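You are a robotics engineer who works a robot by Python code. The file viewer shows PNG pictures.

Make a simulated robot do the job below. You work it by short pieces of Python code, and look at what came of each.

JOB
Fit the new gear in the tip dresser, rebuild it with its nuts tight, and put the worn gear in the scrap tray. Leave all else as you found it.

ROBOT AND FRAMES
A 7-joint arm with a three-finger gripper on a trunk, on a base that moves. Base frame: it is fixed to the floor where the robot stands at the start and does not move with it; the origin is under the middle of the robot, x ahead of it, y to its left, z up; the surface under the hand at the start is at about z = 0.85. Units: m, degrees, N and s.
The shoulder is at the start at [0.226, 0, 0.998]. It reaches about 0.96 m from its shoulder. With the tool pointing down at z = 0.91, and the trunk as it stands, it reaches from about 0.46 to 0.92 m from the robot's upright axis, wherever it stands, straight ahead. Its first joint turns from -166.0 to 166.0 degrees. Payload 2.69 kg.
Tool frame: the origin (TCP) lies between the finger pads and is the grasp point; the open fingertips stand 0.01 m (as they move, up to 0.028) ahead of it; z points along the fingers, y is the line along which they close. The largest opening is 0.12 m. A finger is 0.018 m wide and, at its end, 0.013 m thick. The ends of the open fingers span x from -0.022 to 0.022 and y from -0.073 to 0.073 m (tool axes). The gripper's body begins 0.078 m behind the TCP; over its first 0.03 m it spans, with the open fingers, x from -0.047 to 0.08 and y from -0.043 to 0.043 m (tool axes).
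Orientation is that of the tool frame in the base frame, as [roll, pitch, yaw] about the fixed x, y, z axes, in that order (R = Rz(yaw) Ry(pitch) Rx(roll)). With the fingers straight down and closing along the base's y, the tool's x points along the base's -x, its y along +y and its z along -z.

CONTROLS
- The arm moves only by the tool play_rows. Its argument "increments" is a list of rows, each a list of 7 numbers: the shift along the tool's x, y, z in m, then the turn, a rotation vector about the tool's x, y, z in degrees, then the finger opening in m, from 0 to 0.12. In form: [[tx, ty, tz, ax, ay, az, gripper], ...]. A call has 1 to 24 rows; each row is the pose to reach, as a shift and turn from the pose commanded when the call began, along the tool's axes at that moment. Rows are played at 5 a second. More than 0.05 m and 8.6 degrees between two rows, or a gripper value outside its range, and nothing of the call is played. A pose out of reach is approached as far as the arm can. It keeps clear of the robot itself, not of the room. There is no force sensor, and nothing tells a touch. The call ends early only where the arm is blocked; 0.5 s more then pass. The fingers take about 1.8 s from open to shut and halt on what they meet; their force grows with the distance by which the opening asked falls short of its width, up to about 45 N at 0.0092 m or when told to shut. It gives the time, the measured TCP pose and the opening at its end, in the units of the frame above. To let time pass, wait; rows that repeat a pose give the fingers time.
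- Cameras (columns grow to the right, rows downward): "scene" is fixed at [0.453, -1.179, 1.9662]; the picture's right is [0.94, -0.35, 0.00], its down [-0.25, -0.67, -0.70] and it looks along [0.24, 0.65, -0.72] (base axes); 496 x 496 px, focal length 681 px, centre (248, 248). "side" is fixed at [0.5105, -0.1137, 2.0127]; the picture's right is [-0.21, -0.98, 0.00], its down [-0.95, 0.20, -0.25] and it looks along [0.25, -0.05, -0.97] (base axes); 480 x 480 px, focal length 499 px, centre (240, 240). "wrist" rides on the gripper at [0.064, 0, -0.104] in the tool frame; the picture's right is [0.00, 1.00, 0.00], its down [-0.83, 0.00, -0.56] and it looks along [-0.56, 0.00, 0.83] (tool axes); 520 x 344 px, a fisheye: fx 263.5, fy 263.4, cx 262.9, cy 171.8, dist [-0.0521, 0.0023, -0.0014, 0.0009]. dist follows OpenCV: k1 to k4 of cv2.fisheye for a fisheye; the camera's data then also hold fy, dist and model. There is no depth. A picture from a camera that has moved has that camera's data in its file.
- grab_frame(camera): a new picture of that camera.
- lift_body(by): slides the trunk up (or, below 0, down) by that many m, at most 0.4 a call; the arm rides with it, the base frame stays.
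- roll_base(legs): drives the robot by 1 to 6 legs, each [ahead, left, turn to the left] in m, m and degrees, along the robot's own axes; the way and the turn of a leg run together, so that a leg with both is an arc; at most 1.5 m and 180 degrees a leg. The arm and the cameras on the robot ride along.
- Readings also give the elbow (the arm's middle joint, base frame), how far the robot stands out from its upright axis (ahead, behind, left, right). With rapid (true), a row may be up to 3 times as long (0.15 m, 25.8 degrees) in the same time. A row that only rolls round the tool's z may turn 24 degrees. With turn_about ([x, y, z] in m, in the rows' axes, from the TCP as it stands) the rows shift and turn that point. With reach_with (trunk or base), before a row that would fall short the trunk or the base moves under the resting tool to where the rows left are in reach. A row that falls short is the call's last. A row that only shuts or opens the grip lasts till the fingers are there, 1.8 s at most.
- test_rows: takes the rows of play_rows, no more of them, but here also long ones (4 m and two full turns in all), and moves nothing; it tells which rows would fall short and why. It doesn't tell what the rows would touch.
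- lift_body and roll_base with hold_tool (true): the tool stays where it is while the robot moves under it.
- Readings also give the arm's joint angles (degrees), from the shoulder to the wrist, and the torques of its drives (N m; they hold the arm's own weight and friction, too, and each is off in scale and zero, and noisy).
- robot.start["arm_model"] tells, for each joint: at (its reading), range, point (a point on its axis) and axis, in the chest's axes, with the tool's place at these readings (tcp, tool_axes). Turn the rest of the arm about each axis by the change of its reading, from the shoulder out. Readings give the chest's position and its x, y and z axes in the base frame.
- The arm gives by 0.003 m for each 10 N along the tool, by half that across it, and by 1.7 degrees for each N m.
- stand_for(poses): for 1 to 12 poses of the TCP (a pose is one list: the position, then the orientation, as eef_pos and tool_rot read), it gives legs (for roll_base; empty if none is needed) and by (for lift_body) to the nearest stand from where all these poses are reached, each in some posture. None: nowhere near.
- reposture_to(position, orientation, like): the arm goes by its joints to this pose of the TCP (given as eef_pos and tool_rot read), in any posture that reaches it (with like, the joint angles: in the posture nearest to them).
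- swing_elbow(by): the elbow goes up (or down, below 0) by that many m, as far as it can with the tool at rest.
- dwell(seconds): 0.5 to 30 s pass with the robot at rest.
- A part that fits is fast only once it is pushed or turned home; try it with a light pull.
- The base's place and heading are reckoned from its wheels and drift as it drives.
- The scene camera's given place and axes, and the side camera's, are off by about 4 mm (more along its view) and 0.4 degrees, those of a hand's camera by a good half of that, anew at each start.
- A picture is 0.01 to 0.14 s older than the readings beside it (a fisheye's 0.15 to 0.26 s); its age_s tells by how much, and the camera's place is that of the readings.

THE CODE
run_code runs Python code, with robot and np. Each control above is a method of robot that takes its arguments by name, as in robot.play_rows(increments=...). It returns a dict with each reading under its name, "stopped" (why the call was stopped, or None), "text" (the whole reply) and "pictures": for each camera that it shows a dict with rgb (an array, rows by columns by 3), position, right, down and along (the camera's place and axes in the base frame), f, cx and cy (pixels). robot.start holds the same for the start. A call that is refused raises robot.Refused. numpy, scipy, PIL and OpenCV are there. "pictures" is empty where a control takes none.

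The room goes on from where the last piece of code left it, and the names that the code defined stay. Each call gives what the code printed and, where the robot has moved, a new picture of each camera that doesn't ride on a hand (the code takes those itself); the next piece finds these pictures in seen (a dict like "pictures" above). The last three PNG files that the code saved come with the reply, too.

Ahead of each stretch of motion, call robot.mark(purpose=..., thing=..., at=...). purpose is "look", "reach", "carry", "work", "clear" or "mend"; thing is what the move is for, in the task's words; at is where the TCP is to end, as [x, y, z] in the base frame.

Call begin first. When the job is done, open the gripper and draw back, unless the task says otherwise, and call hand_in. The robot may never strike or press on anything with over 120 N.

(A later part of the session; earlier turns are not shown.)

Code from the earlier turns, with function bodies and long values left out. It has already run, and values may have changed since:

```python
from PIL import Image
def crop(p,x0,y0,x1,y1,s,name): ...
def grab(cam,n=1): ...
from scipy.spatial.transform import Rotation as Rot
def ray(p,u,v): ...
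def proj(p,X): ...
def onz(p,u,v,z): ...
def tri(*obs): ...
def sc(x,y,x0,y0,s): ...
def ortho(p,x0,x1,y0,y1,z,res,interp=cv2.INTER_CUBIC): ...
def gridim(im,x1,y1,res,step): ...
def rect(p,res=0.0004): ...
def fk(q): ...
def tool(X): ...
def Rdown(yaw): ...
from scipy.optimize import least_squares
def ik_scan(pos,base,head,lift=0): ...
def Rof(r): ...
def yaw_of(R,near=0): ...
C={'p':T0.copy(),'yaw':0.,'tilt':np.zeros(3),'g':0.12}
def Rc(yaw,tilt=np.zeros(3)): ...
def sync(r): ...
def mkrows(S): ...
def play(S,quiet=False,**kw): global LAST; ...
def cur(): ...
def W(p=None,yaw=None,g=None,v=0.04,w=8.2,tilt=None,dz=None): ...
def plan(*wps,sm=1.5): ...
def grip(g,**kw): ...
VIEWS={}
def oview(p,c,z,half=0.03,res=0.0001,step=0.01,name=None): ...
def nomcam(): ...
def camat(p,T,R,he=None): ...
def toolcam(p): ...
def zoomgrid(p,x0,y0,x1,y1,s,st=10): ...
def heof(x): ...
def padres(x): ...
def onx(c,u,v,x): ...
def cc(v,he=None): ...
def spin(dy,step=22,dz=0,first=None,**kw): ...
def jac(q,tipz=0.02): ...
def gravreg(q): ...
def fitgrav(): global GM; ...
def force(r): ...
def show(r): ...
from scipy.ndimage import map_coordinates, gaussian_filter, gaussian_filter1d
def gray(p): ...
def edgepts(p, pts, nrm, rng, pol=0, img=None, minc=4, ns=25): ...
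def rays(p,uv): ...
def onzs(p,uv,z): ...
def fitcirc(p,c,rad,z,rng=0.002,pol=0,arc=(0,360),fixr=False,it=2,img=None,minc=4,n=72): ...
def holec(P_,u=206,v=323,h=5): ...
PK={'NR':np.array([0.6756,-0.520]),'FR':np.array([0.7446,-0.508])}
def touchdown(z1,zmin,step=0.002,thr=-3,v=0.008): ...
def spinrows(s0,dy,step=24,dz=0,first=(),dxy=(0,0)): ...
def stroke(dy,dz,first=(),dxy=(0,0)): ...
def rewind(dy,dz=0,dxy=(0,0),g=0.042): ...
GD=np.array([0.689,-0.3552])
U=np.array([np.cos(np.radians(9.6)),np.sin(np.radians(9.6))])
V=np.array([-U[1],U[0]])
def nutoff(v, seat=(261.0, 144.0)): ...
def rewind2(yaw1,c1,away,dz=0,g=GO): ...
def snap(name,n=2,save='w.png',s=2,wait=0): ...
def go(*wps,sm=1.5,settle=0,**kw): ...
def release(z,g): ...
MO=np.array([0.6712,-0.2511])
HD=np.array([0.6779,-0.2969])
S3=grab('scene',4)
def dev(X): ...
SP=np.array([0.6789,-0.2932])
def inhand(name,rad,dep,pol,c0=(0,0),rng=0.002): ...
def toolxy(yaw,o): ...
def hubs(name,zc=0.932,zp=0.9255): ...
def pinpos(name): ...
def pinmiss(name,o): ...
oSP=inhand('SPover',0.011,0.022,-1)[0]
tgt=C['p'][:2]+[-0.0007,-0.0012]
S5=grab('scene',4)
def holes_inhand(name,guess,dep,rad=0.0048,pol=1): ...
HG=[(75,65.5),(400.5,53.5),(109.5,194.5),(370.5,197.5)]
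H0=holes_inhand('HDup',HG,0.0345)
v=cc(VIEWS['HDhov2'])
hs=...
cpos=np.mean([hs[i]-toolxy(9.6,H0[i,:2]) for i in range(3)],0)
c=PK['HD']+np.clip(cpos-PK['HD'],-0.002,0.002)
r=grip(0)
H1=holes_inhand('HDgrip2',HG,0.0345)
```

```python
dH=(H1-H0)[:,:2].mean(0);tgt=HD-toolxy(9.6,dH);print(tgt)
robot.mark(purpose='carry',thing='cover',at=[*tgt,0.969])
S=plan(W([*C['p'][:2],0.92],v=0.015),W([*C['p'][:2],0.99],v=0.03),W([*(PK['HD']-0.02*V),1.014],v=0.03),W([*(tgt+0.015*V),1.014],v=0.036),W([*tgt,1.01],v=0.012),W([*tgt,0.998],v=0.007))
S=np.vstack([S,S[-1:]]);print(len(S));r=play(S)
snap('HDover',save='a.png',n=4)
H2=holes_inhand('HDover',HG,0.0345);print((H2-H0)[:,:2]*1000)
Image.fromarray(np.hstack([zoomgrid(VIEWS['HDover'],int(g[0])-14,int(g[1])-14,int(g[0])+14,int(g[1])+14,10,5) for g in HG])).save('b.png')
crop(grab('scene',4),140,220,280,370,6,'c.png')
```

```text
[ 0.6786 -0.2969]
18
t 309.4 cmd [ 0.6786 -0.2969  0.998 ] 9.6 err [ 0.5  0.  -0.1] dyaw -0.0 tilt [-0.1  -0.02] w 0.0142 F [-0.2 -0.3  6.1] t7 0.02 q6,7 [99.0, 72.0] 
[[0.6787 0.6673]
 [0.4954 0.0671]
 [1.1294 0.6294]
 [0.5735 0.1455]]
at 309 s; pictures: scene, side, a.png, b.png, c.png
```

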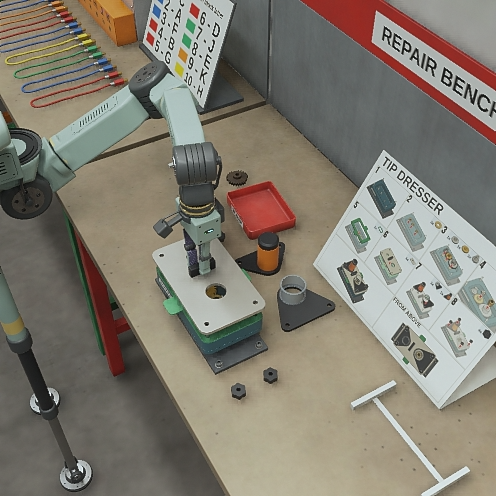

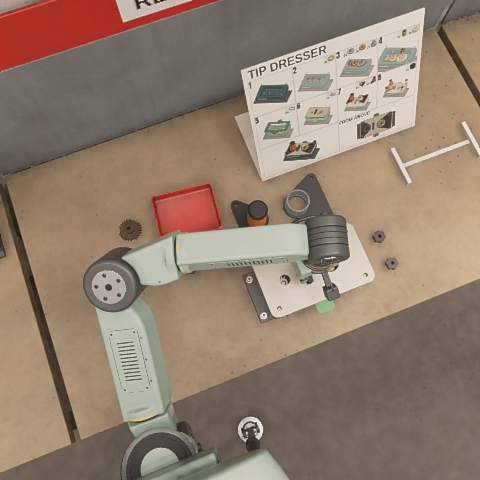

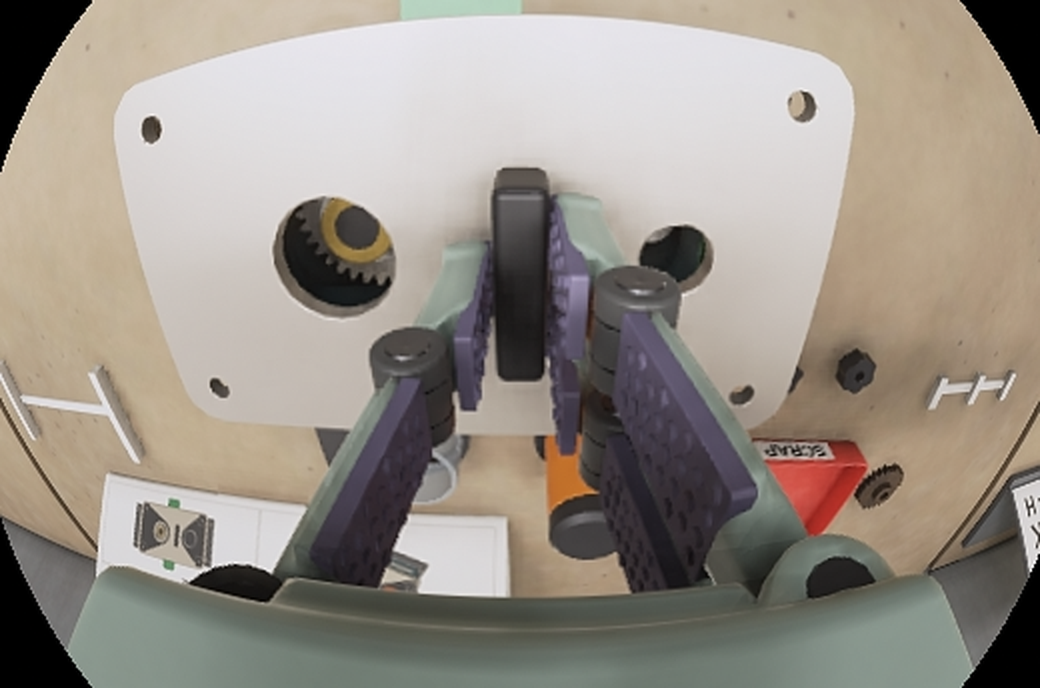

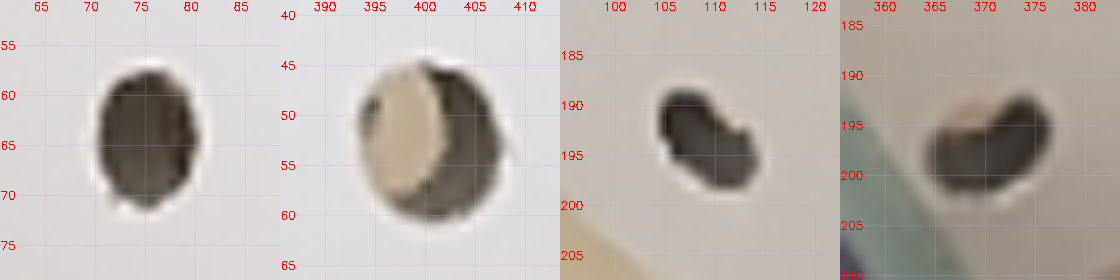

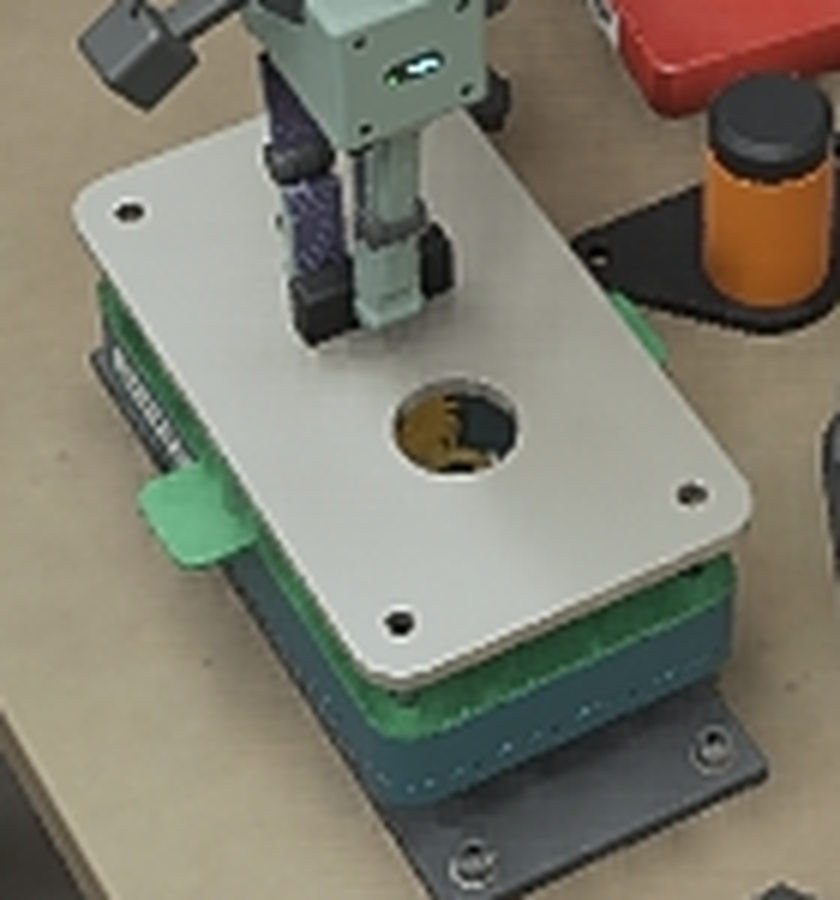

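```python
def matchpt(ref,cu,uv,z,h=9,srch=7,gam=0.5):
    # patch round uv in ref, taken as lying at height z; returns its 3D point and its pixel in cu
    X=onz(ref,*uv,z);yy,xx=np.mgrid[-h:h+1,-h:h+1];P=np.stack([xx.ravel()+uv[0],yy.ravel()+uv[1]],1).astype(float)
    Q=proj(cu,onzs(ref,P,z));A=[ref['rgb'][...,k].astype(float)**gam for k in range(3)];B=[cu['rgb'][...,k].astype(float)**gam for k in range(3)]
    def feat(I,P):
        t=np.stack([map_coordinates(J,[P[:,1],P[:,0]],order=1,mode='nearest').reshape(2*h+1,2*h+1) for J in I])
        g=np.r_[np.diff(t,axis=1).ravel(),np.diff(t,axis=2).ravel()];return g/np.linalg.norm(g)
    A=[gaussian_filter(J,0.8) for J in A];B=[gaussian_filter(J,0.8) for J in B]
    t=feat(A,P);best=max(((feat(B,Q+[dx,dy])@t,dx,dy) for dx in range(-srch,srch+1) for dy in range(-srch,srch+1)))
    for st in (0.5,0.2,0.07): best=max(((feat(B,Q+[best[1]+i*st,best[2]+j*st])@t,best[1]+i*st,best[2]+j*st) for i in range(-2,3) for j in range(-2,3)))
    return X,proj(cu,X)[0]+best[1:],best[0],best[1:]
def posed(name,x):
    p=VIEWS[name];R=Rot.from_rotvec(np.radians(x[3:])).as_matrix()@Rc(float(p['C']['yaw']),p['C']['tilt']);T=p['C']['p']+x[:3]*1e-3
    return camat(p,T,R),T,R
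def register(refname,name,feats,verbose=True,minq=0.6,xref=np.zeros(6)):
    ref=posed(refname,xref)[0];cu=cc(VIEWS[name]);M=[matchpt(ref,cu,f[:2],f[2],h=(f[3] if len(f)>3 else 9)) for f in feats]
    if verbose: print([(round(m[2],2),np.round(m[3],1).tolist()) for m in M])
    M=[m for m in M if m[2]>minq];X=np.array([m[0] for m in M]);uv=np.array([m[1] for m in M])
    f=least_squares(lambda x:np.r_[(proj(posed(name,x)[0],X)-uv).ravel()/0.3,x[:3]/3,x[3:]/0.4],np.zeros(6),loss='soft_l1')
    if verbose: print('pose',f.x,'+-',np.sqrt(np.diag(np.linalg.inv(f.jac.T@f.jac))),'res',np.round(f.fun[:-6]*.3,1))
    return f.x
FH=[(179,110,0.932,10),(428,186,0.868),(467,196,0.853),(504,194,0.853),(49,186,0.858),(67,226,0.858),(53,239,0.85),(253,260,0.85),(430,232,0.88),(305,272,0.936),(201,4,0.9265,4),(260,4,0.9265,4)]
x=register('HDhov','HDover',FH)
ref=cc(VIEWS['HDhov'])
Image.fromarray(np.hstack([zoomgrid(VIEWS['HDhov'],int(g[0])-16,int(g[1])-16,int(g[0])+16,int(g[1])+16,11,5) for g in [(95,57),(382,46),(121,176)]])).save('b.png')
FG=[(179,110,0.932,10),(428,186,0.868),(467,196,0.853),(504,194,0.853),(49,186,0.858),(67,226,0.858),(53,239,0.85),(253,260,0.85),(430,232,0.88),(180,110,0.9345,27),(390,186,0.868),(86,56,0.9495,7),(389,48,0.9495,7),(117,183,0.9495,6)]
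xg=register('HDhov','HDgrip',FG)
def holeworld(name,x,H,dep=0.0345):
    _,T,R=posed(name,x);return np.array([T+R@np.r_[h[:2],dep] for h in H])
A=holeworld('HDgrip',xg,H0);B=holeworld('HDover',x,H1);print(A,B,'miss mm',(A-B)[:,:2]*1000,sep='\n')
```

```text
[(np.float64(0.83), [-0.6, -0.5]), (np.float64(0.99), [-0.7, -1.1]), (np.float64(0.99), [-0.6, -1.2]), (np.float64(0.98), [-0.6, -1.4]), (np.float64(0.95), [-0.2, 0.7]), (np.float64(0.96), [-0.1, 0.7]), (np.float64(0.97), [-0.5, 0.6]), (np.float64(0.98), [-0.4, -1.1]), (np.float64(0.57), [-1.1, -1.4]), (np.float64(0.52), [-3.3, 0.3]), (np.float64(0.98), [-0.4, -1.3]), (np.float64(0.98), [-0.7, -2.7])]
pose [ 0.7098  0.0164  0.089   0.3194  0.0065 -0.0817] +- [0.3047 0.1977 0.5181 0.0653 0.136  0.0375] res [ 0.1 -0.3  0.3 -0.2  0.1 -0.1  0.1 -0.1 -0.6 -0.2 -0.5 -0.3 -0.  -0.   0.1  0.7 -0.2  0.4  0.1  1.7]
[(np.float64(0.98), [-1.7, 0.7]), (np.float64(0.95), [-0.4, 0.4]), (np.float64(0.95), [-0.1, 0.4]), (np.float64(0.95), [-0.1, 0.4]), (np.float64(0.92), [-1.0, 0.5]), (np.float64(0.94), [-1.0, 0.5]), (np.float64(0.96), [-1.4, 0.3]), (np.float64(0.88), [-0.9, 0.9]), (np.float64(0.98), [-0.5, 0.4]), (np.float64(0.92), [-1.1, 0.1]), (np.float64(0.71), [-0.1, 0.7]), (np.float64(0.5), [-1.1, -0.1]), (np.float64(0.97), [1.2, 0.6]), (np.float64(0.94), [-1.4, 0.4])]
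pose [ 0.2218  0.1561 -1.3893  0.1567  0.0219  0.1391] +- [0.1711 0.1582 0.2178 0.047  0.0743 0.035 ] res [ 0.5 -0.2  0.3  0.2 -0.2  0.1 -0.2  0.1 -0.2 -0.2 -0.2 -0.1  0.3  0.   0.2 -0.3  0.2  0.1 -0.1  0.4 -0.1 -0.1 -0.2 -0.3 -0.   0.5]
[[ 0.6477 -0.4229  0.9328]
 [ 0.6129 -0.2267  0.9333]
 [ 0.7482 -0.4042  0.9328]
 [ 0.7148 -0.2094  0.9333]]
[[ 0.6478 -0.4227  0.9629]
 [ 0.6139 -0.2266  0.964 ]
 [ 0.7481 -0.4046  0.963 ]
 [ 0.7156 -0.2095  0.9641]]
miss mm
[[-0.0642 -0.2638]
 [-0.9519 -0.0182]
 [ 0.1079  0.3893]
 [-0.7872  0.0972]]
at 309 s; pictures: b.png
```

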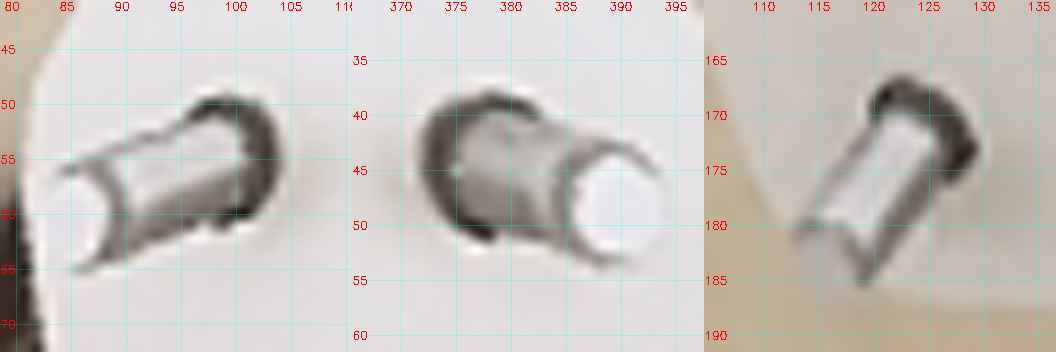

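```python
tgt=C['p'][:2]+[-0.0005,0.0]
r=go(W([*tgt,0.996],9.85,v=0.003),W([*tgt,0.986],v=0.004),sm=0.3)
if force(r)[2]>1.5:
    r=go(W([*tgt,0.9725],v=0.005),sm=0.4)
    if force(r)[2]>1.0:
        robot.mark(purpose='work',thing='cover',at=[*tgt,0.964])
        r=go(W([*tgt,0.965],v=0.004),sm=0.3)
        while force(r)[2]>-5 and C['p'][2]>0.96: r=go(W(dz=-0.002,v=0.01),sm=0.001)
snap('HDin',save='a.png',n=3)
crop(grab('scene',4),140,220,280,370,6,'c.png')
```

```text
t 310.6 cmd [ 0.6781 -0.2969  0.986 ] 9.8 err [0.4 2.5 0.3] dyaw -0.3 tilt [-0.12  0.08] w 0.0142 F [-0.2 -0.4  6.7] t7 0.01 q6,7 [98.0, 71.5] 
t 311.9 cmd [ 0.6781 -0.2969  0.9725] 9.8 err [ 0.5 -0.4  1.3] dyaw -0.2 tilt [-0.12  0.08] w 0.0142 F [-0.5 -1.4  5.8] t7 -0.03 q6,7 [96.9, 71.1] 
t 312.9 cmd [ 0.6781 -0.2969  0.965 ] 9.8 err [-0.1  0.2  5. ] dyaw -0.2 tilt [-0.05 -0.31] w 0.0142 F [-3.   1.3 -4.6] t7 0.01 q6,7 [96.3, 70.9] 
t 313.3 cmd [ 0.6781 -0.2969  0.963 ] 9.8 err [-0.1  0.3  7. ] dyaw -0.1 tilt [-0.03 -0.41] w 0.0142 F [-3.2  1.6 -7.3] t7 0.07 q6,7 [96.3, 70.9]
at 313 s; pictures: scene, side, a.png, c.png
```

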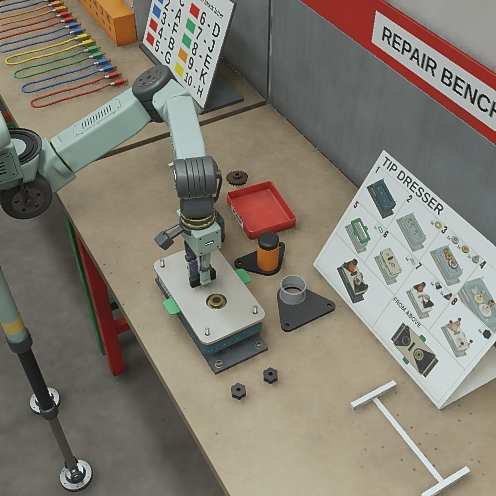

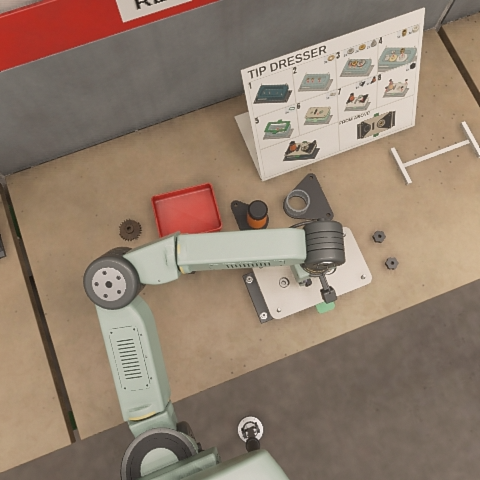

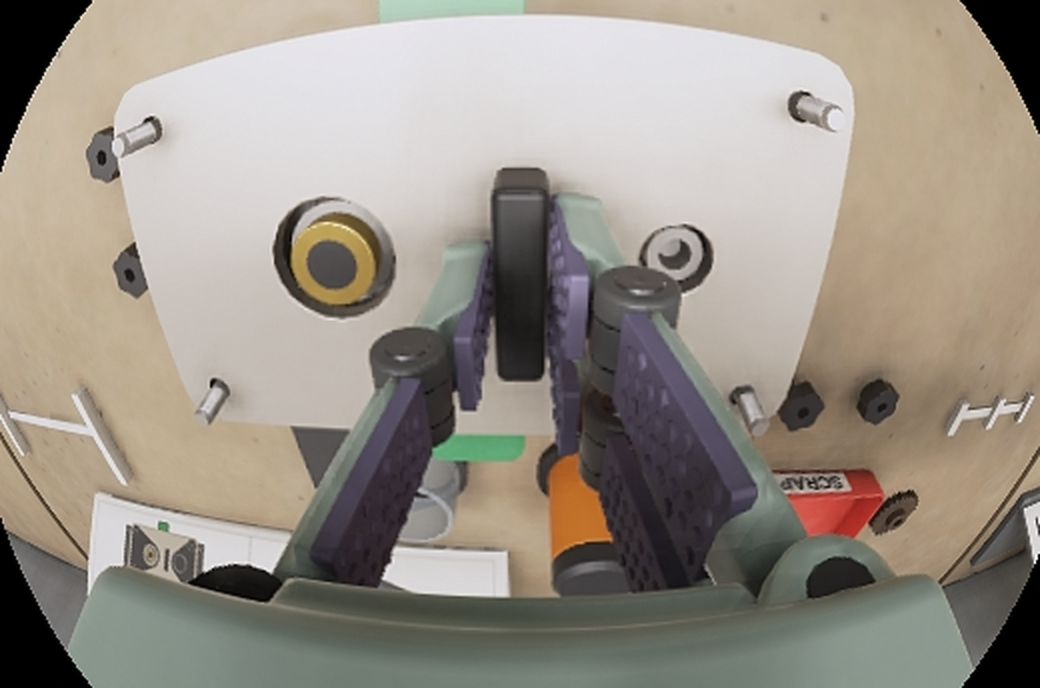

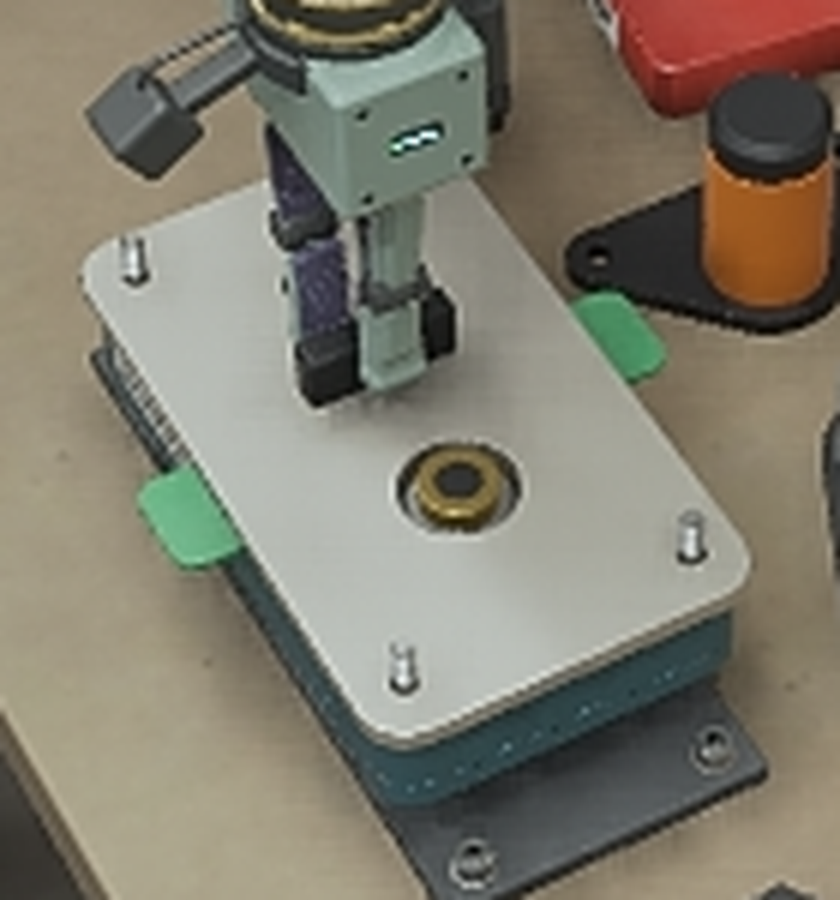

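```python
robot.mark(purpose='clear',thing='cover',at=[*tgt,1.0])
release(0.968,0.034);snap('HDdone',save=None)
robot.mark(purpose='reach',thing='motor bracket',at=[*PK['MO'],0.917])
r=go(W([*tgt,1.0],8,v=0.025),W([0.80,-0.245,1.012],-38,g=0.064),W([*PK['MO'],0.995],-55,g=0.064),W([*PK['MO'],0.972],v=0.016),settle=1)
v=cc(snap('MOhov2',save='a.png',n=3))
MG=[(210,36.5),(352,104.5)]
for d in (0.062,0.0635,0.065):
    M0=holes_inhand('MOup',MG,d,pol=0);print(d,M0,np.linalg.norm(M0[0,:2]-M0[1,:2]))
a=fitcirc(v,PK['MO'],0.019,0.9355,pol=-1,rng=0.002,it=3,minc=2);print(a['c']-PK['MO'],a['r'],a['n'])
b=fitcirc(cc(VIEWS['MOhov']),MO,0.019,1.0205,pol=-1,rng=0.002,it=3,minc=2);print(b['c']-MO,b['r'],b['n'])
```

```text
t 316.9 cmd [ 0.8451 -0.2298  0.972 ] -55.0 err [-0.7  2.3  1.4] dyaw 0.1 tilt [ 0.12 -0.16] w 0.0634 F [ 0.1 -0.2 -0.8] t7 -0.05 q6,7 [105.7, 160.3] 
0.062 [[ 0.0535 -0.0313  0.0041 64.    ]
 [ 0.0096  0.0615  0.0034 45.    ]] 0.10258877592756895
0.0635 [[ 0.0534 -0.0316  0.0042 64.    ]
 [ 0.0092  0.062   0.0034 44.    ]] 0.1035114072481885
0.065 [[ 0.0533 -0.0318  0.0042 64.    ]
 [ 0.0087  0.0626  0.0034 44.    ]] 0.10443403960688317
[ 0.0007 -0.0016] 0.01875752807599762 68
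[ 0.0003 -0.0003] 0.018717020605468072 70
at 317 s; pictures: scene, side, a.png
```

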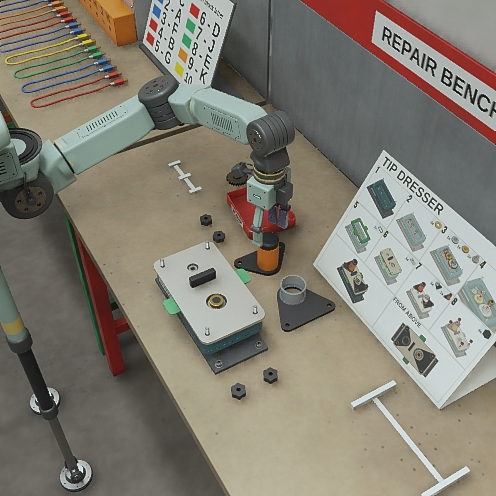

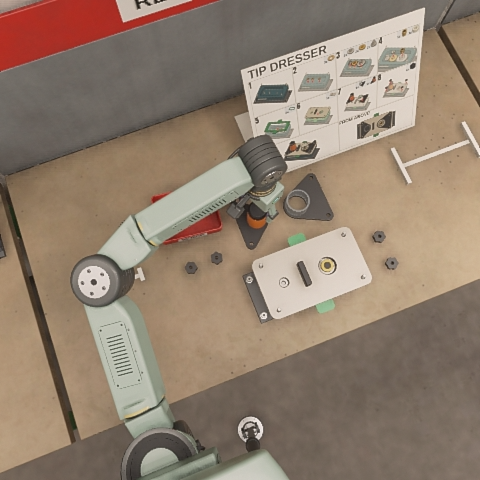

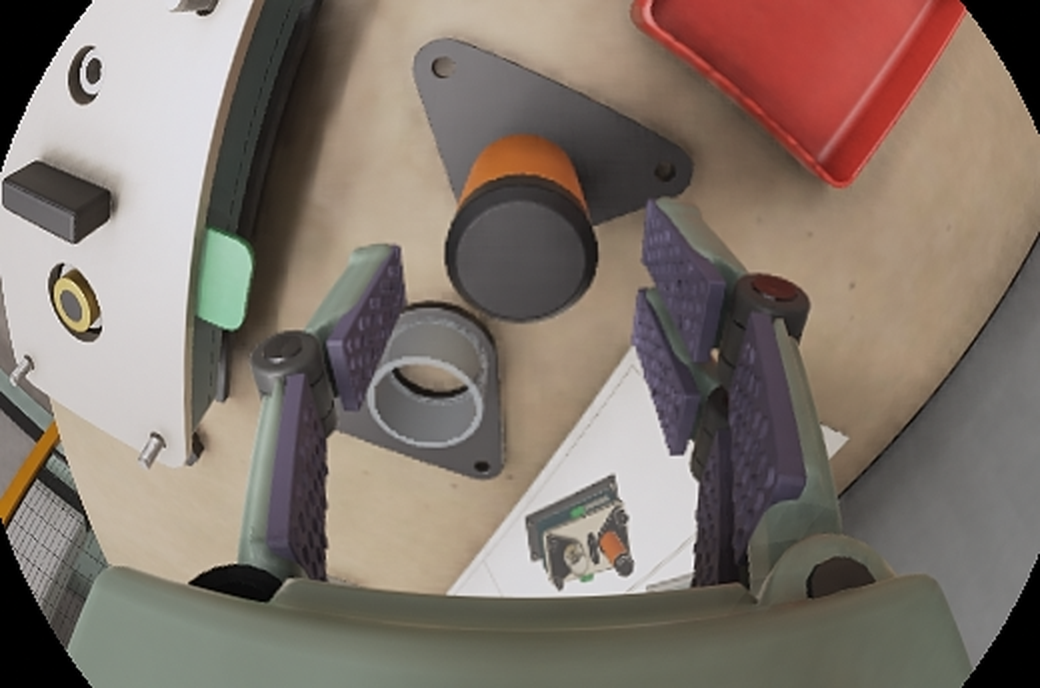

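```python
def tv(name): return camat(VIEWS[name],np.array([0,0,1.]),Rdown(180))
def inhand_pts(refname,name,feats,dep,h=11):
    out=[]
    for f in feats:
        X,uv,q,d=matchpt(tv(refname),tv(name),f,1-dep,h=h,srch=5);Y=onz(tv(name),*uv,1-dep);out.append([Y[0],-Y[1],X[0],-X[1],q])
    return np.array(out)
c=PK['MO']+[0.0004,-0.0012]
r=go(W([*c,0.918],v=0.02),sm=1.2)
r=grip(0.034)
snap('MOgrip2',save=None,n=3)
I=inhand_pts('MOpk','MOgrip2',MG,0.064);print(I,(I[:,:2]-I[:,2:4])*1000)
d=(I[:,:2]-I[:,2:4]).mean(0);tgt=MO-toolxy(-55,d)
robot.mark(purpose='carry',thing='motor bracket',at=[*tgt,1.003])
r=go(W([*c,0.945],v=0.018),W([*c,1.025],v=0.032),W([*(c-0.04*U),1.044],v=0.03),W([*(tgt+0.012*U),1.044],v=0.032),W([*tgt,1.038],v=0.012),W([*tgt,1.024],v=0.007),settle=1)
snap('MOover',save='a.png',n=4)
Image.fromarray(np.vstack([np.hstack([zoomgrid(VIEWS[n],int(g[0])-20,int(g[1])-20,int(g[0])+20,int(g[1])+20,9,5) for g in MG]) for n in ['MOgrip','MOup','MOover']])).save('b.png')
```

```text
t 318.2 cmd [ 0.8455 -0.231   0.918 ] -55.0 err [0.1 1.5 1.5] dyaw 0.1 tilt [ 0.12 -0.16] w 0.0634 F [-0.3 -0.1  0.7] t7 0.05 q6,7 [101.5, 158.8] 
t 319.1 cmd [ 0.8455 -0.231   0.918 ] -55.0 err [0.3 1.7 1.6] dyaw 0.3 tilt [ 0.12 -0.16] w 0.0446 F [-1.4 -0.4 -0. ] t7 -0.01 q6,7 [101.5, 158.8] 
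[[ 0.0534 -0.0325  0.0531 -0.0321  0.981 ]
 [ 0.0082  0.0637  0.0082  0.0637  0.9858]] [[ 0.2846 -0.4456]
 [-0.0041 -0.053 ]]
t 322.2 cmd [ 0.6715 -0.2511  1.024 ] -55.0 err [-0.9 -0.6  0.6] dyaw 0.1 tilt [-0. -0.] w 0.0446 F [-0.1  0.4  6.1] t7 0.04 q6,7 [105.4, 134.2]
at 322 s; pictures: scene, side, a.png, b.png
```

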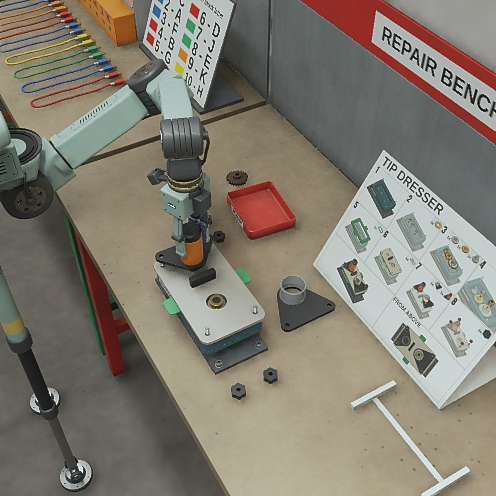

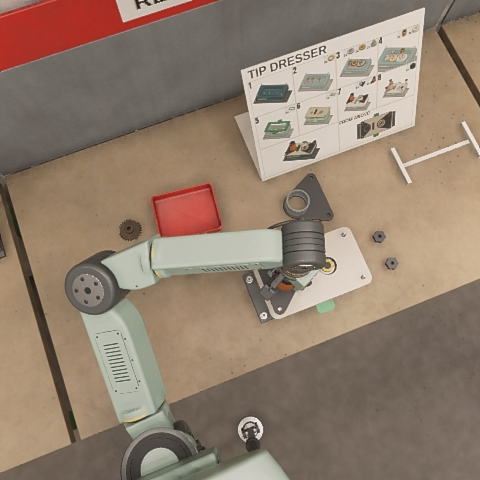

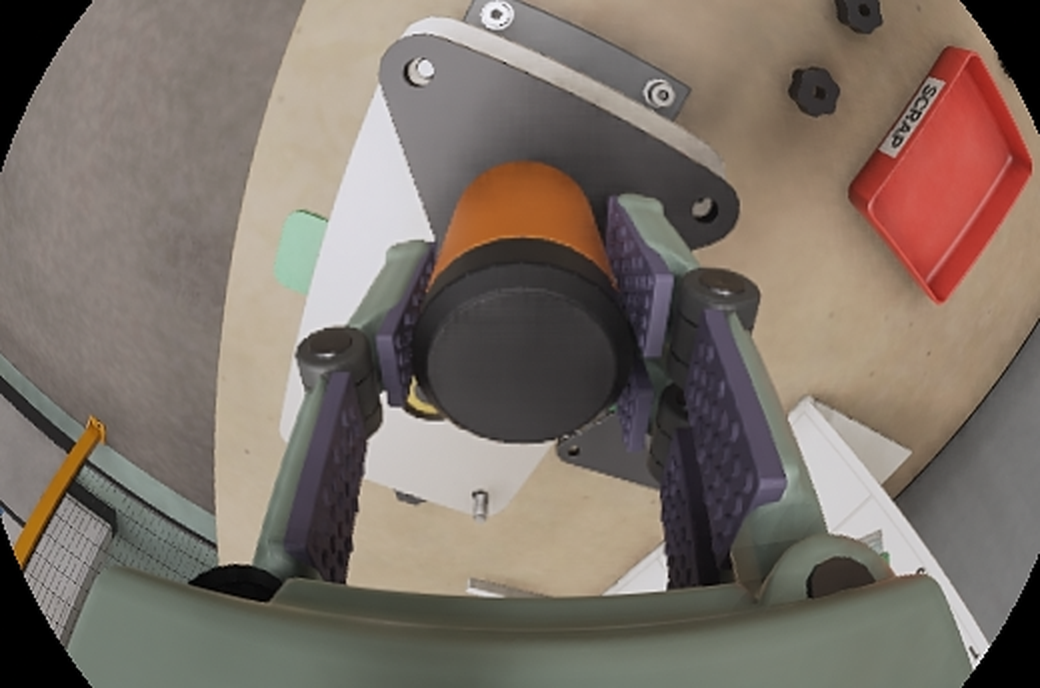

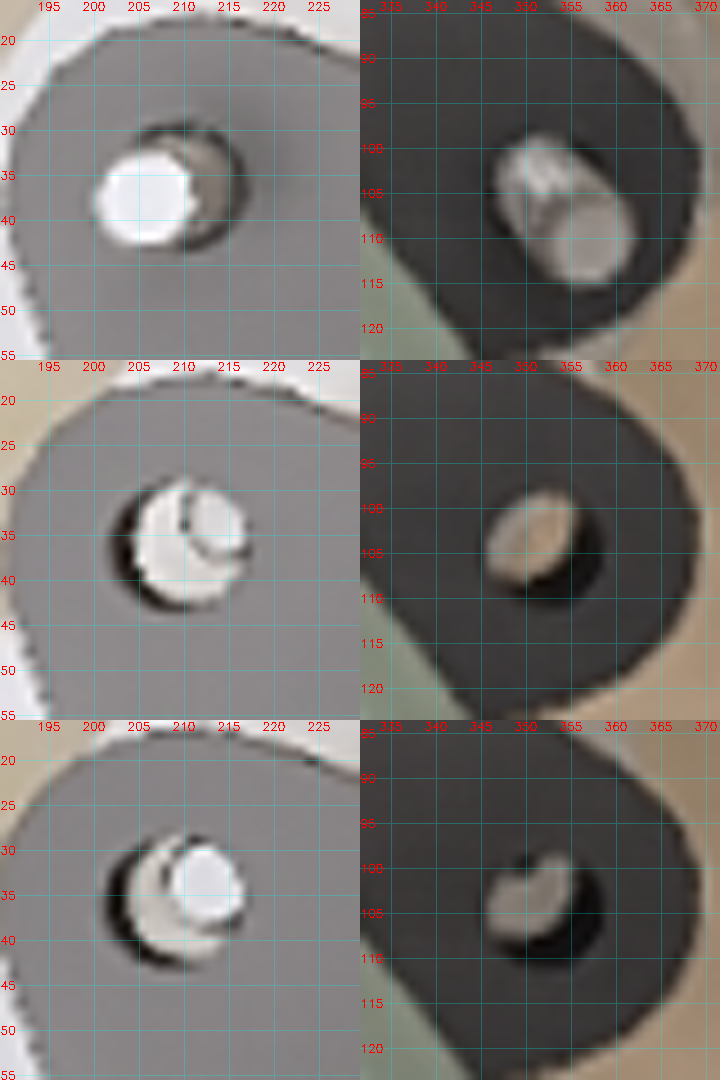

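```python
FM=[(247,8,0.862,7),(336,51,0.862,9),(417,50,0.868),(441,8,0.868,7),(140,118,0.9265,6),(131,153,0.9265,6),(239,268,0.943,8),(460,62,0.865),(476,158,0.88,7),(490,30,0.88,7),(287,237,0.856,5),(408,211,0.85,7)]
x=register('MOgrip','MOover',FM)
A=holeworld('MOgrip',np.zeros(6),I[:,2:4],0.064);B=holeworld('MOover',x,I[:,:2],0.064);print(A,B,(A-B)[:,:2]*1000,sep='\n')
st=onz(cc(VIEWS['MOgrip']),205.7,37.5,0.950);print('stud',st,'now at px',proj(posed('MOover',x)[0],st))
```

```text
[(np.float64(0.88), [0.2, -1.1]), (np.float64(0.94), [-0.3, -1.4]), (np.float64(0.95), [-0.6, -1.6]), (np.float64(0.97), [-1.1, -1.3]), (np.float64(0.96), [1.3, -1.5]), (np.float64(0.97), [0.8, -1.4]), (np.float64(0.85), [0.3, -0.6]), (np.float64(0.89), [-1.0, -1.6]), (np.float64(0.97), [-0.6, -2.3]), (np.float64(0.68), [4.8, -6.6]), (np.float64(0.89), [0.8, -1.1]), (np.float64(0.83), [-0.1, -1.9])]
pose [-0.1369 -1.8623  1.2952  0.2448 -0.1972 -0.1491] +- [0.351  0.4737 0.3688 0.1332 0.1173 0.0534] res [-0.   0.1  0.2  0.  -0.1 -0.   0.  -0.1 -0.5  0.  -0.1  0.1  0.7 -0.8  0.1 -0.1  0.2  0.1 -6.1  4.9 -0.2 -0.1  0.2  0.1]
[[ 0.6145 -0.226   0.939 ]
 [ 0.7187 -0.2079  0.939 ]]
[[ 0.6144 -0.2275  0.9612]
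 [ 0.7191 -0.2096  0.9616]]
[[ 0.0943  1.4345]
 [-0.439   1.7192]]
stud [ 0.614  -0.2262  0.95  ] now at px [[212.869  33.525]]
at 322 s; pictures: none, as the robot has not moved
```

```python
tgt=C['p'][:2]+[-0.0001,0.0014]
r=go(W([*tgt,1.022],-54.9,v=0.003),W([*tgt,1.012],v=0.004),sm=0.3)
if force(r)[2]>1.5:
    robot.mark(purpose='work',thing='motor bracket',at=[*tgt,0.999])
    r=go(W([*tgt,0.9995],v=0.004),sm=0.3)
    while force(r)[2]>-4 and C['p'][2]>0.996: r=go(W(dz=-0.002,v=0.01),sm=0.001)
snap('MOin',save='a.png',n=3)
Image.fromarray(np.vstack([np.hstack([zoomgrid(VIEWS[n],int(g[0])-20,int(g[1])-20,int(g[0])+20,int(g[1])+20,9,5) for g in MG]) for n in ['MOgrip','MOin']])).save('b.png')
```

```text
t 323.3 cmd [ 0.6714 -0.2497  1.012 ] -54.9 err [-0.8 -0.1 -0.2] dyaw 0.0 tilt [-0.08 -0.06] w 0.0446 F [0.  0.4 5.4] t7 -0.01 q6,7 [104.4, 133.9] 
t 324.6 cmd [ 0.6714 -0.2497  0.9995] -54.9 err [-0.7  0.7  3.4] dyaw -0.0 tilt [ 0.03 -0.22] w 0.0446 F [0.1 1.7 0.4] t7 -0.07 q6,7 [103.6, 133.5] 
t 325.1 cmd [ 0.6714 -0.2497  0.9975] -54.9 err [-0.7  0.7  5.4] dyaw -0.0 tilt [-0.02 -0.14] w 0.0446 F [-0.1  2.1 -6.1] t7 0.08 q6,7 [103.6, 133.5]
at 325 s; pictures: scene, side, a.png, b.png
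```

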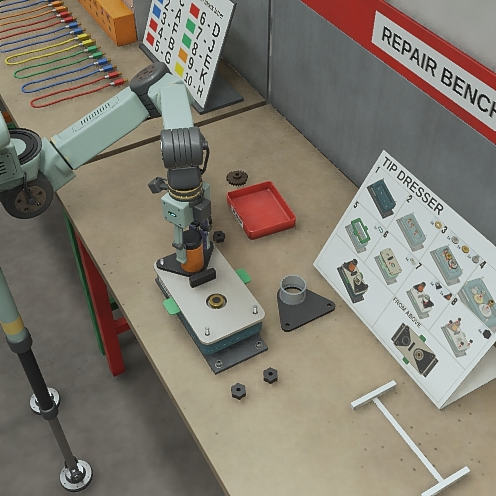

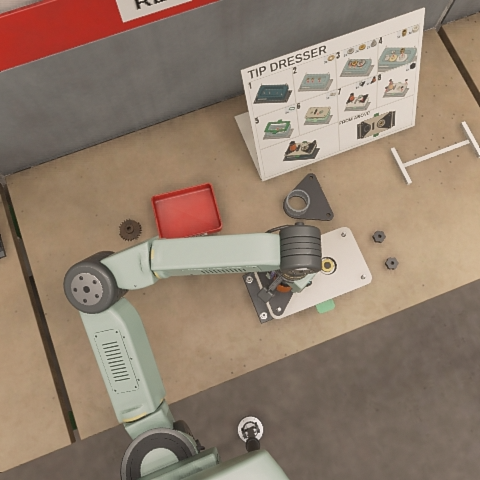

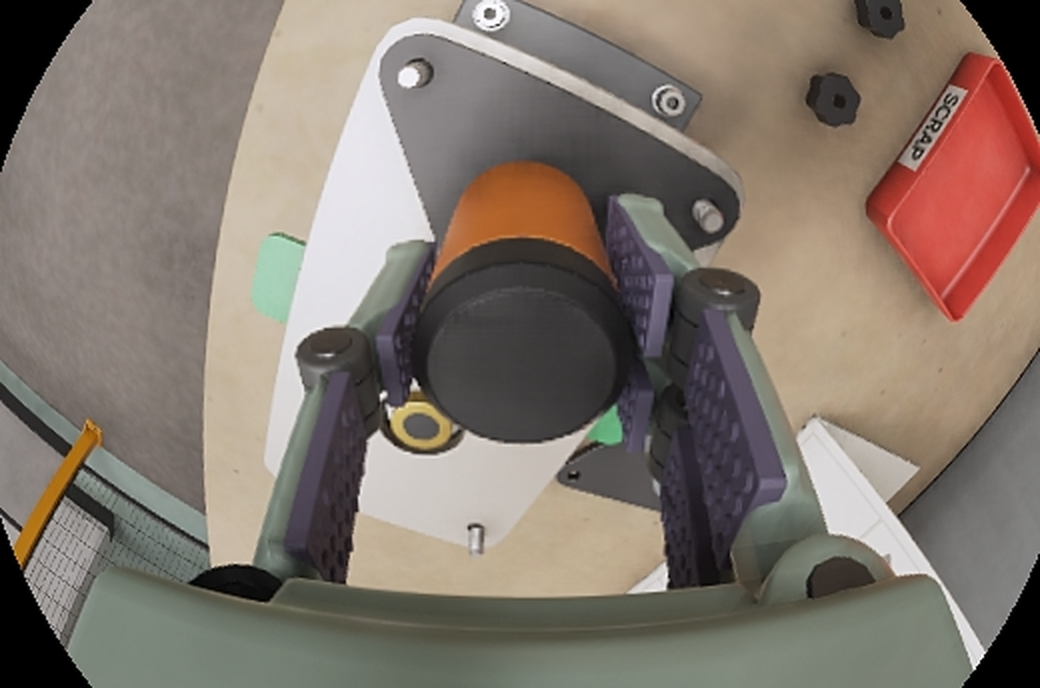

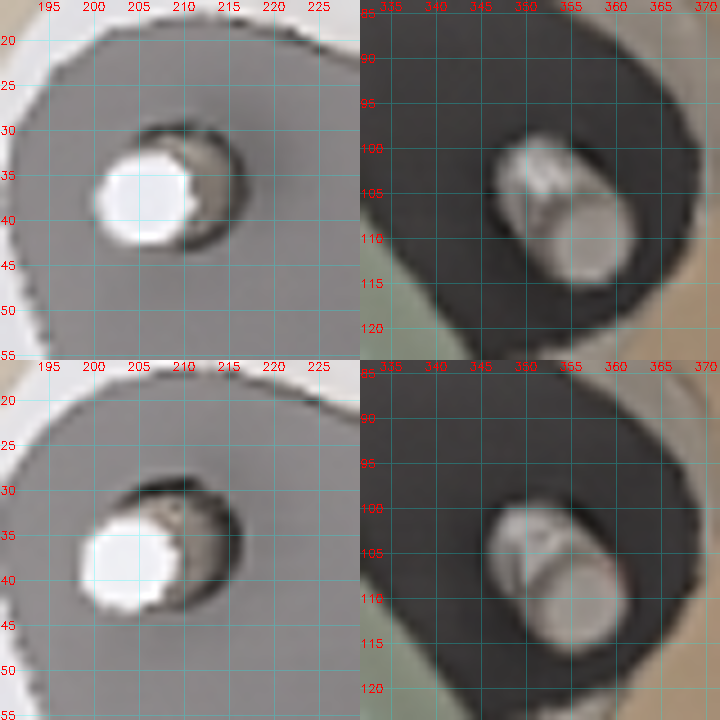

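```python
robot.mark(purpose='clear',thing='motor bracket',at=[*tgt,1.06])
s=cur();s[1]-=0.0006;s[2]=1.0015;play([s],quiet=True);r=grip(0.066,quiet=True)
tgt=C['p'][:2].copy()
robot.mark(purpose='reach',thing='chip guard bracket',at=[*PK['GD'],0.897])
S=plan(W([*tgt,1.062],-38,v=0.03),W([0.77,-0.29,1.062],25,g=0.072),W([*PK['GD'],0.975],92,g=0.072),W([*PK['GD'],0.937],99.6,v=0.018));S=np.vstack([S,S[-1:]])
t=robot.test_rows(increments=mkrows(S[:24]))['text'];print(len(S),t);assert 'every row' in t
r=play(S)
v=cc(snap('GDhov2',save='a.png',n=3))
GG=[(166.5,31),(355,30)]
for d in (0.038,0.04,0.042):
    G0=holes_inhand('GDpk',GG,d,pol=0);print(d,G0,np.linalg.norm(G0[0,:2]-G0[1,:2]))
a=fitcirc(v,PK['GD'],0.027,0.9765-0.0847,pol=-1,rng=0.003,it=3);print(a['c']-PK['GD'],a['r'],a['n'])
b=fitcirc(cc(VIEWS['GDhov']),GD,0.027,0.9765,pol=-1,rng=0.003,it=3);print(b['c']-GD,b['r'],b['n'])
```

```text
23 every row is in reach
t 331.4 cmd [ 0.8632 -0.3359  0.937 ] 99.6 err [-0.2  0.6 -0.5] dyaw 0.1 tilt [0.3  0.05] w 0.0719 F [-0.4 -0.4 -0.3] t7 -0.04 q6,7 [94.7, 10.0] 
0.038 [[ 0.0603 -0.0519  0.0048 59.    ]
 [ 0.0613  0.0515  0.0052 66.    ]] 0.10334887589284386
0.04 [[ 0.0603 -0.0526  0.0049 59.    ]
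 [ 0.0613  0.0522  0.0053 66.    ]] 0.10479871171539341
0.042 [[ 0.0603 -0.0533  0.005  59.    ]
 [ 0.0613  0.0529  0.0054 66.    ]] 0.10624859107921633
[-0.      0.0017] 0.027991592221878307 67
[-0.0003  0.0009] 0.02764715343709246 58
at 331 s; pictures: scene, side, a.png
```

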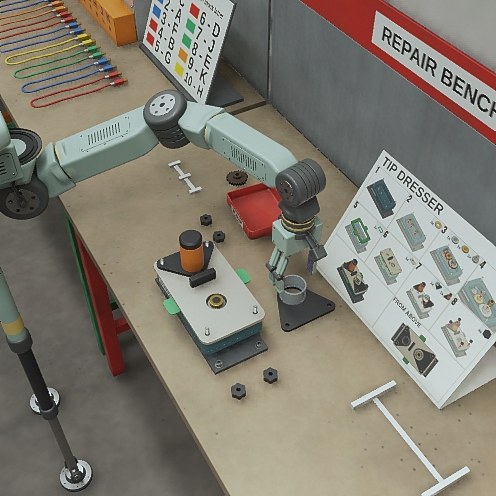

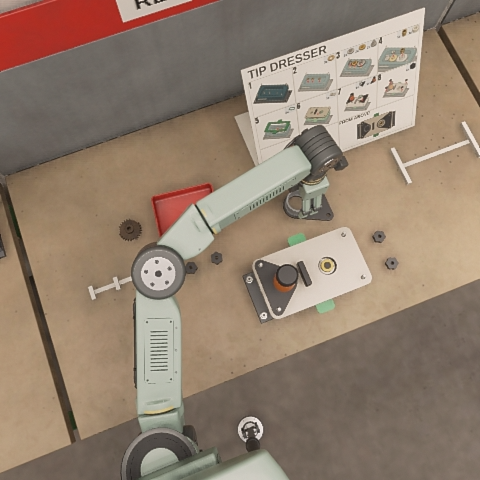

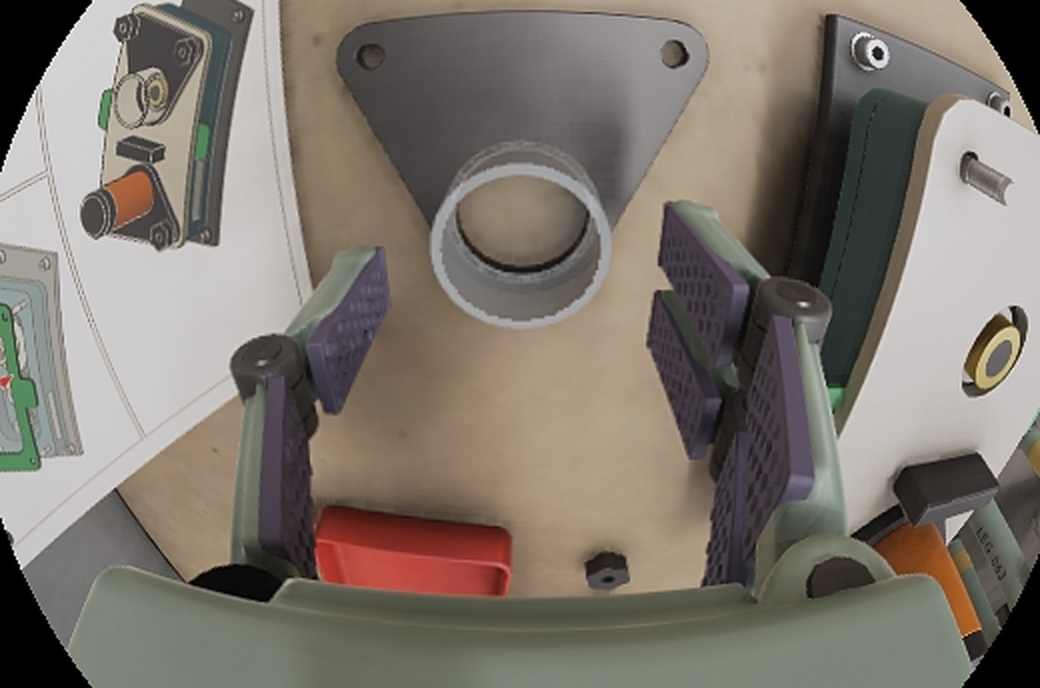

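```python
c=PK['GD']+[0.0002,0.0003]
r=go(W([*c,0.897],v=0.018),sm=1.2)
r=grip(0.046)
snap('GDgrip2',save=None,n=3)
I=inhand_pts('GDpk','GDgrip2',GG,0.039);print(I,(I[:,:2]-I[:,2:4])*1000)
d=(I[:,:2]-I[:,2:4]).mean(0);tgt=GD-toolxy(99.6,d)
robot.mark(purpose='carry',thing='chip guard bracket',at=[*tgt,0.9815])
r=go(W([*c,0.925],v=0.018),W([*c,1.0],v=0.032),W([*(c-0.04*U),1.018],v=0.03),W([*(tgt+0.012*U),1.018],v=0.032),W([*tgt,1.013],v=0.012),W([*tgt,1.002],v=0.007),settle=1)
snap('GDover',save='a.png',n=4)
Image.fromarray(np.vstack([np.hstack([zoomgrid(VIEWS[n],int(g[0])-20,int(g[1])-20,int(g[0])+20,int(g[1])+20,9,5) for g in GG]) for n in ['GDgrip','GDover']])).save('b.png')
FD=[(94,61,0.849,5),(55,143,0.85,7),(145,150,0.9265,6),(203,281,0.9575,10),(317,281,0.9575,10),(70,222,0.88,8),(100,275,0.88,8),(222,218,0.958,6),(298,218,0.958,6),(259,123,0.932,12),(25,70,0.91,9),(430,150,0.4,7)]
x=register('GDgrip','GDover',FD[:-1])
A=holeworld('GDgrip',np.zeros(6),I[:,2:4],0.039);B=holeworld('GDover',x,I[:,:2],0.039);print(A,B,(A-B)[:,:2]*1000,sep='\n')
```

```text
t 332.7 cmd [ 0.8634 -0.3356  0.897 ] 99.6 err [-1.2  0.5  2.3] dyaw 0.0 tilt [0.3  0.05] w 0.0725 F [-0.4 -0.2 -0.5] t7 -0.05 q6,7 [91.4, 9.0] 
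t 333.6 cmd [ 0.8634 -0.3356  0.897 ] 99.6 err [-1.1  0.4  2.3] dyaw 0.0 tilt [0.3  0.05] w 0.055 F [-0.6 -0.2 -0.5] t7 -0.01 q6,7 [91.4, 9.0] 
[[ 0.0612 -0.0519  0.0602 -0.0521  0.9796]
 [ 0.062   0.0524  0.0613  0.0516  0.982 ]] [[0.9867 0.269 ]
 [0.61   0.7932]]
t 337.0 cmd [ 0.6894 -0.3543  1.002 ] 99.6 err [-0.9  1.3  1.5] dyaw 0.0 tilt [0.3  0.05] w 0.055 F [-0.3 -0.2  1.6] t7 -0.03 q6,7 [100.3, -16.4] 
[(np.float64(0.99), [1.3, -1.2]), (np.float64(0.98), [1.1, -1.1]), (np.float64(0.97), [1.1, -1.3]), (np.float64(0.27), [6.6, -0.4]), (np.float64(0.35), [-1.8, -0.2]), (np.float64(0.95), [0.8, -0.4]), (np.float64(0.89), [0.8, -0.2]), (np.float64(0.76), [1.5, -1.6]), (np.float64(0.82), [1.5, -1.4]), (np.float64(0.49), [1.3, -2.9]), (np.float64(0.98), [-0.9, -0.0])]
pose [ 0.6595  1.2367  0.2016  0.0873 -0.0926 -0.1675] +- [0.2483 0.4059 0.5048 0.1547 0.1432 0.0791] res [-0.5  0.3 -0.3  0.5 -0.  -0.   0.1 -0.1  0.1 -0.2 -0.1  0.2  0.1 -0.1  1.6 -0.8]
[[ 0.7504 -0.4059  0.9425]
 [ 0.6483 -0.4243  0.9425]]
[[ 0.7513 -0.4049  0.9632]
 [ 0.6486 -0.4227  0.963 ]]
[[-0.861  -0.9749]
 [-0.229  -1.5594]]
at 337 s; pictures: scene, side, a.png, b.png
```

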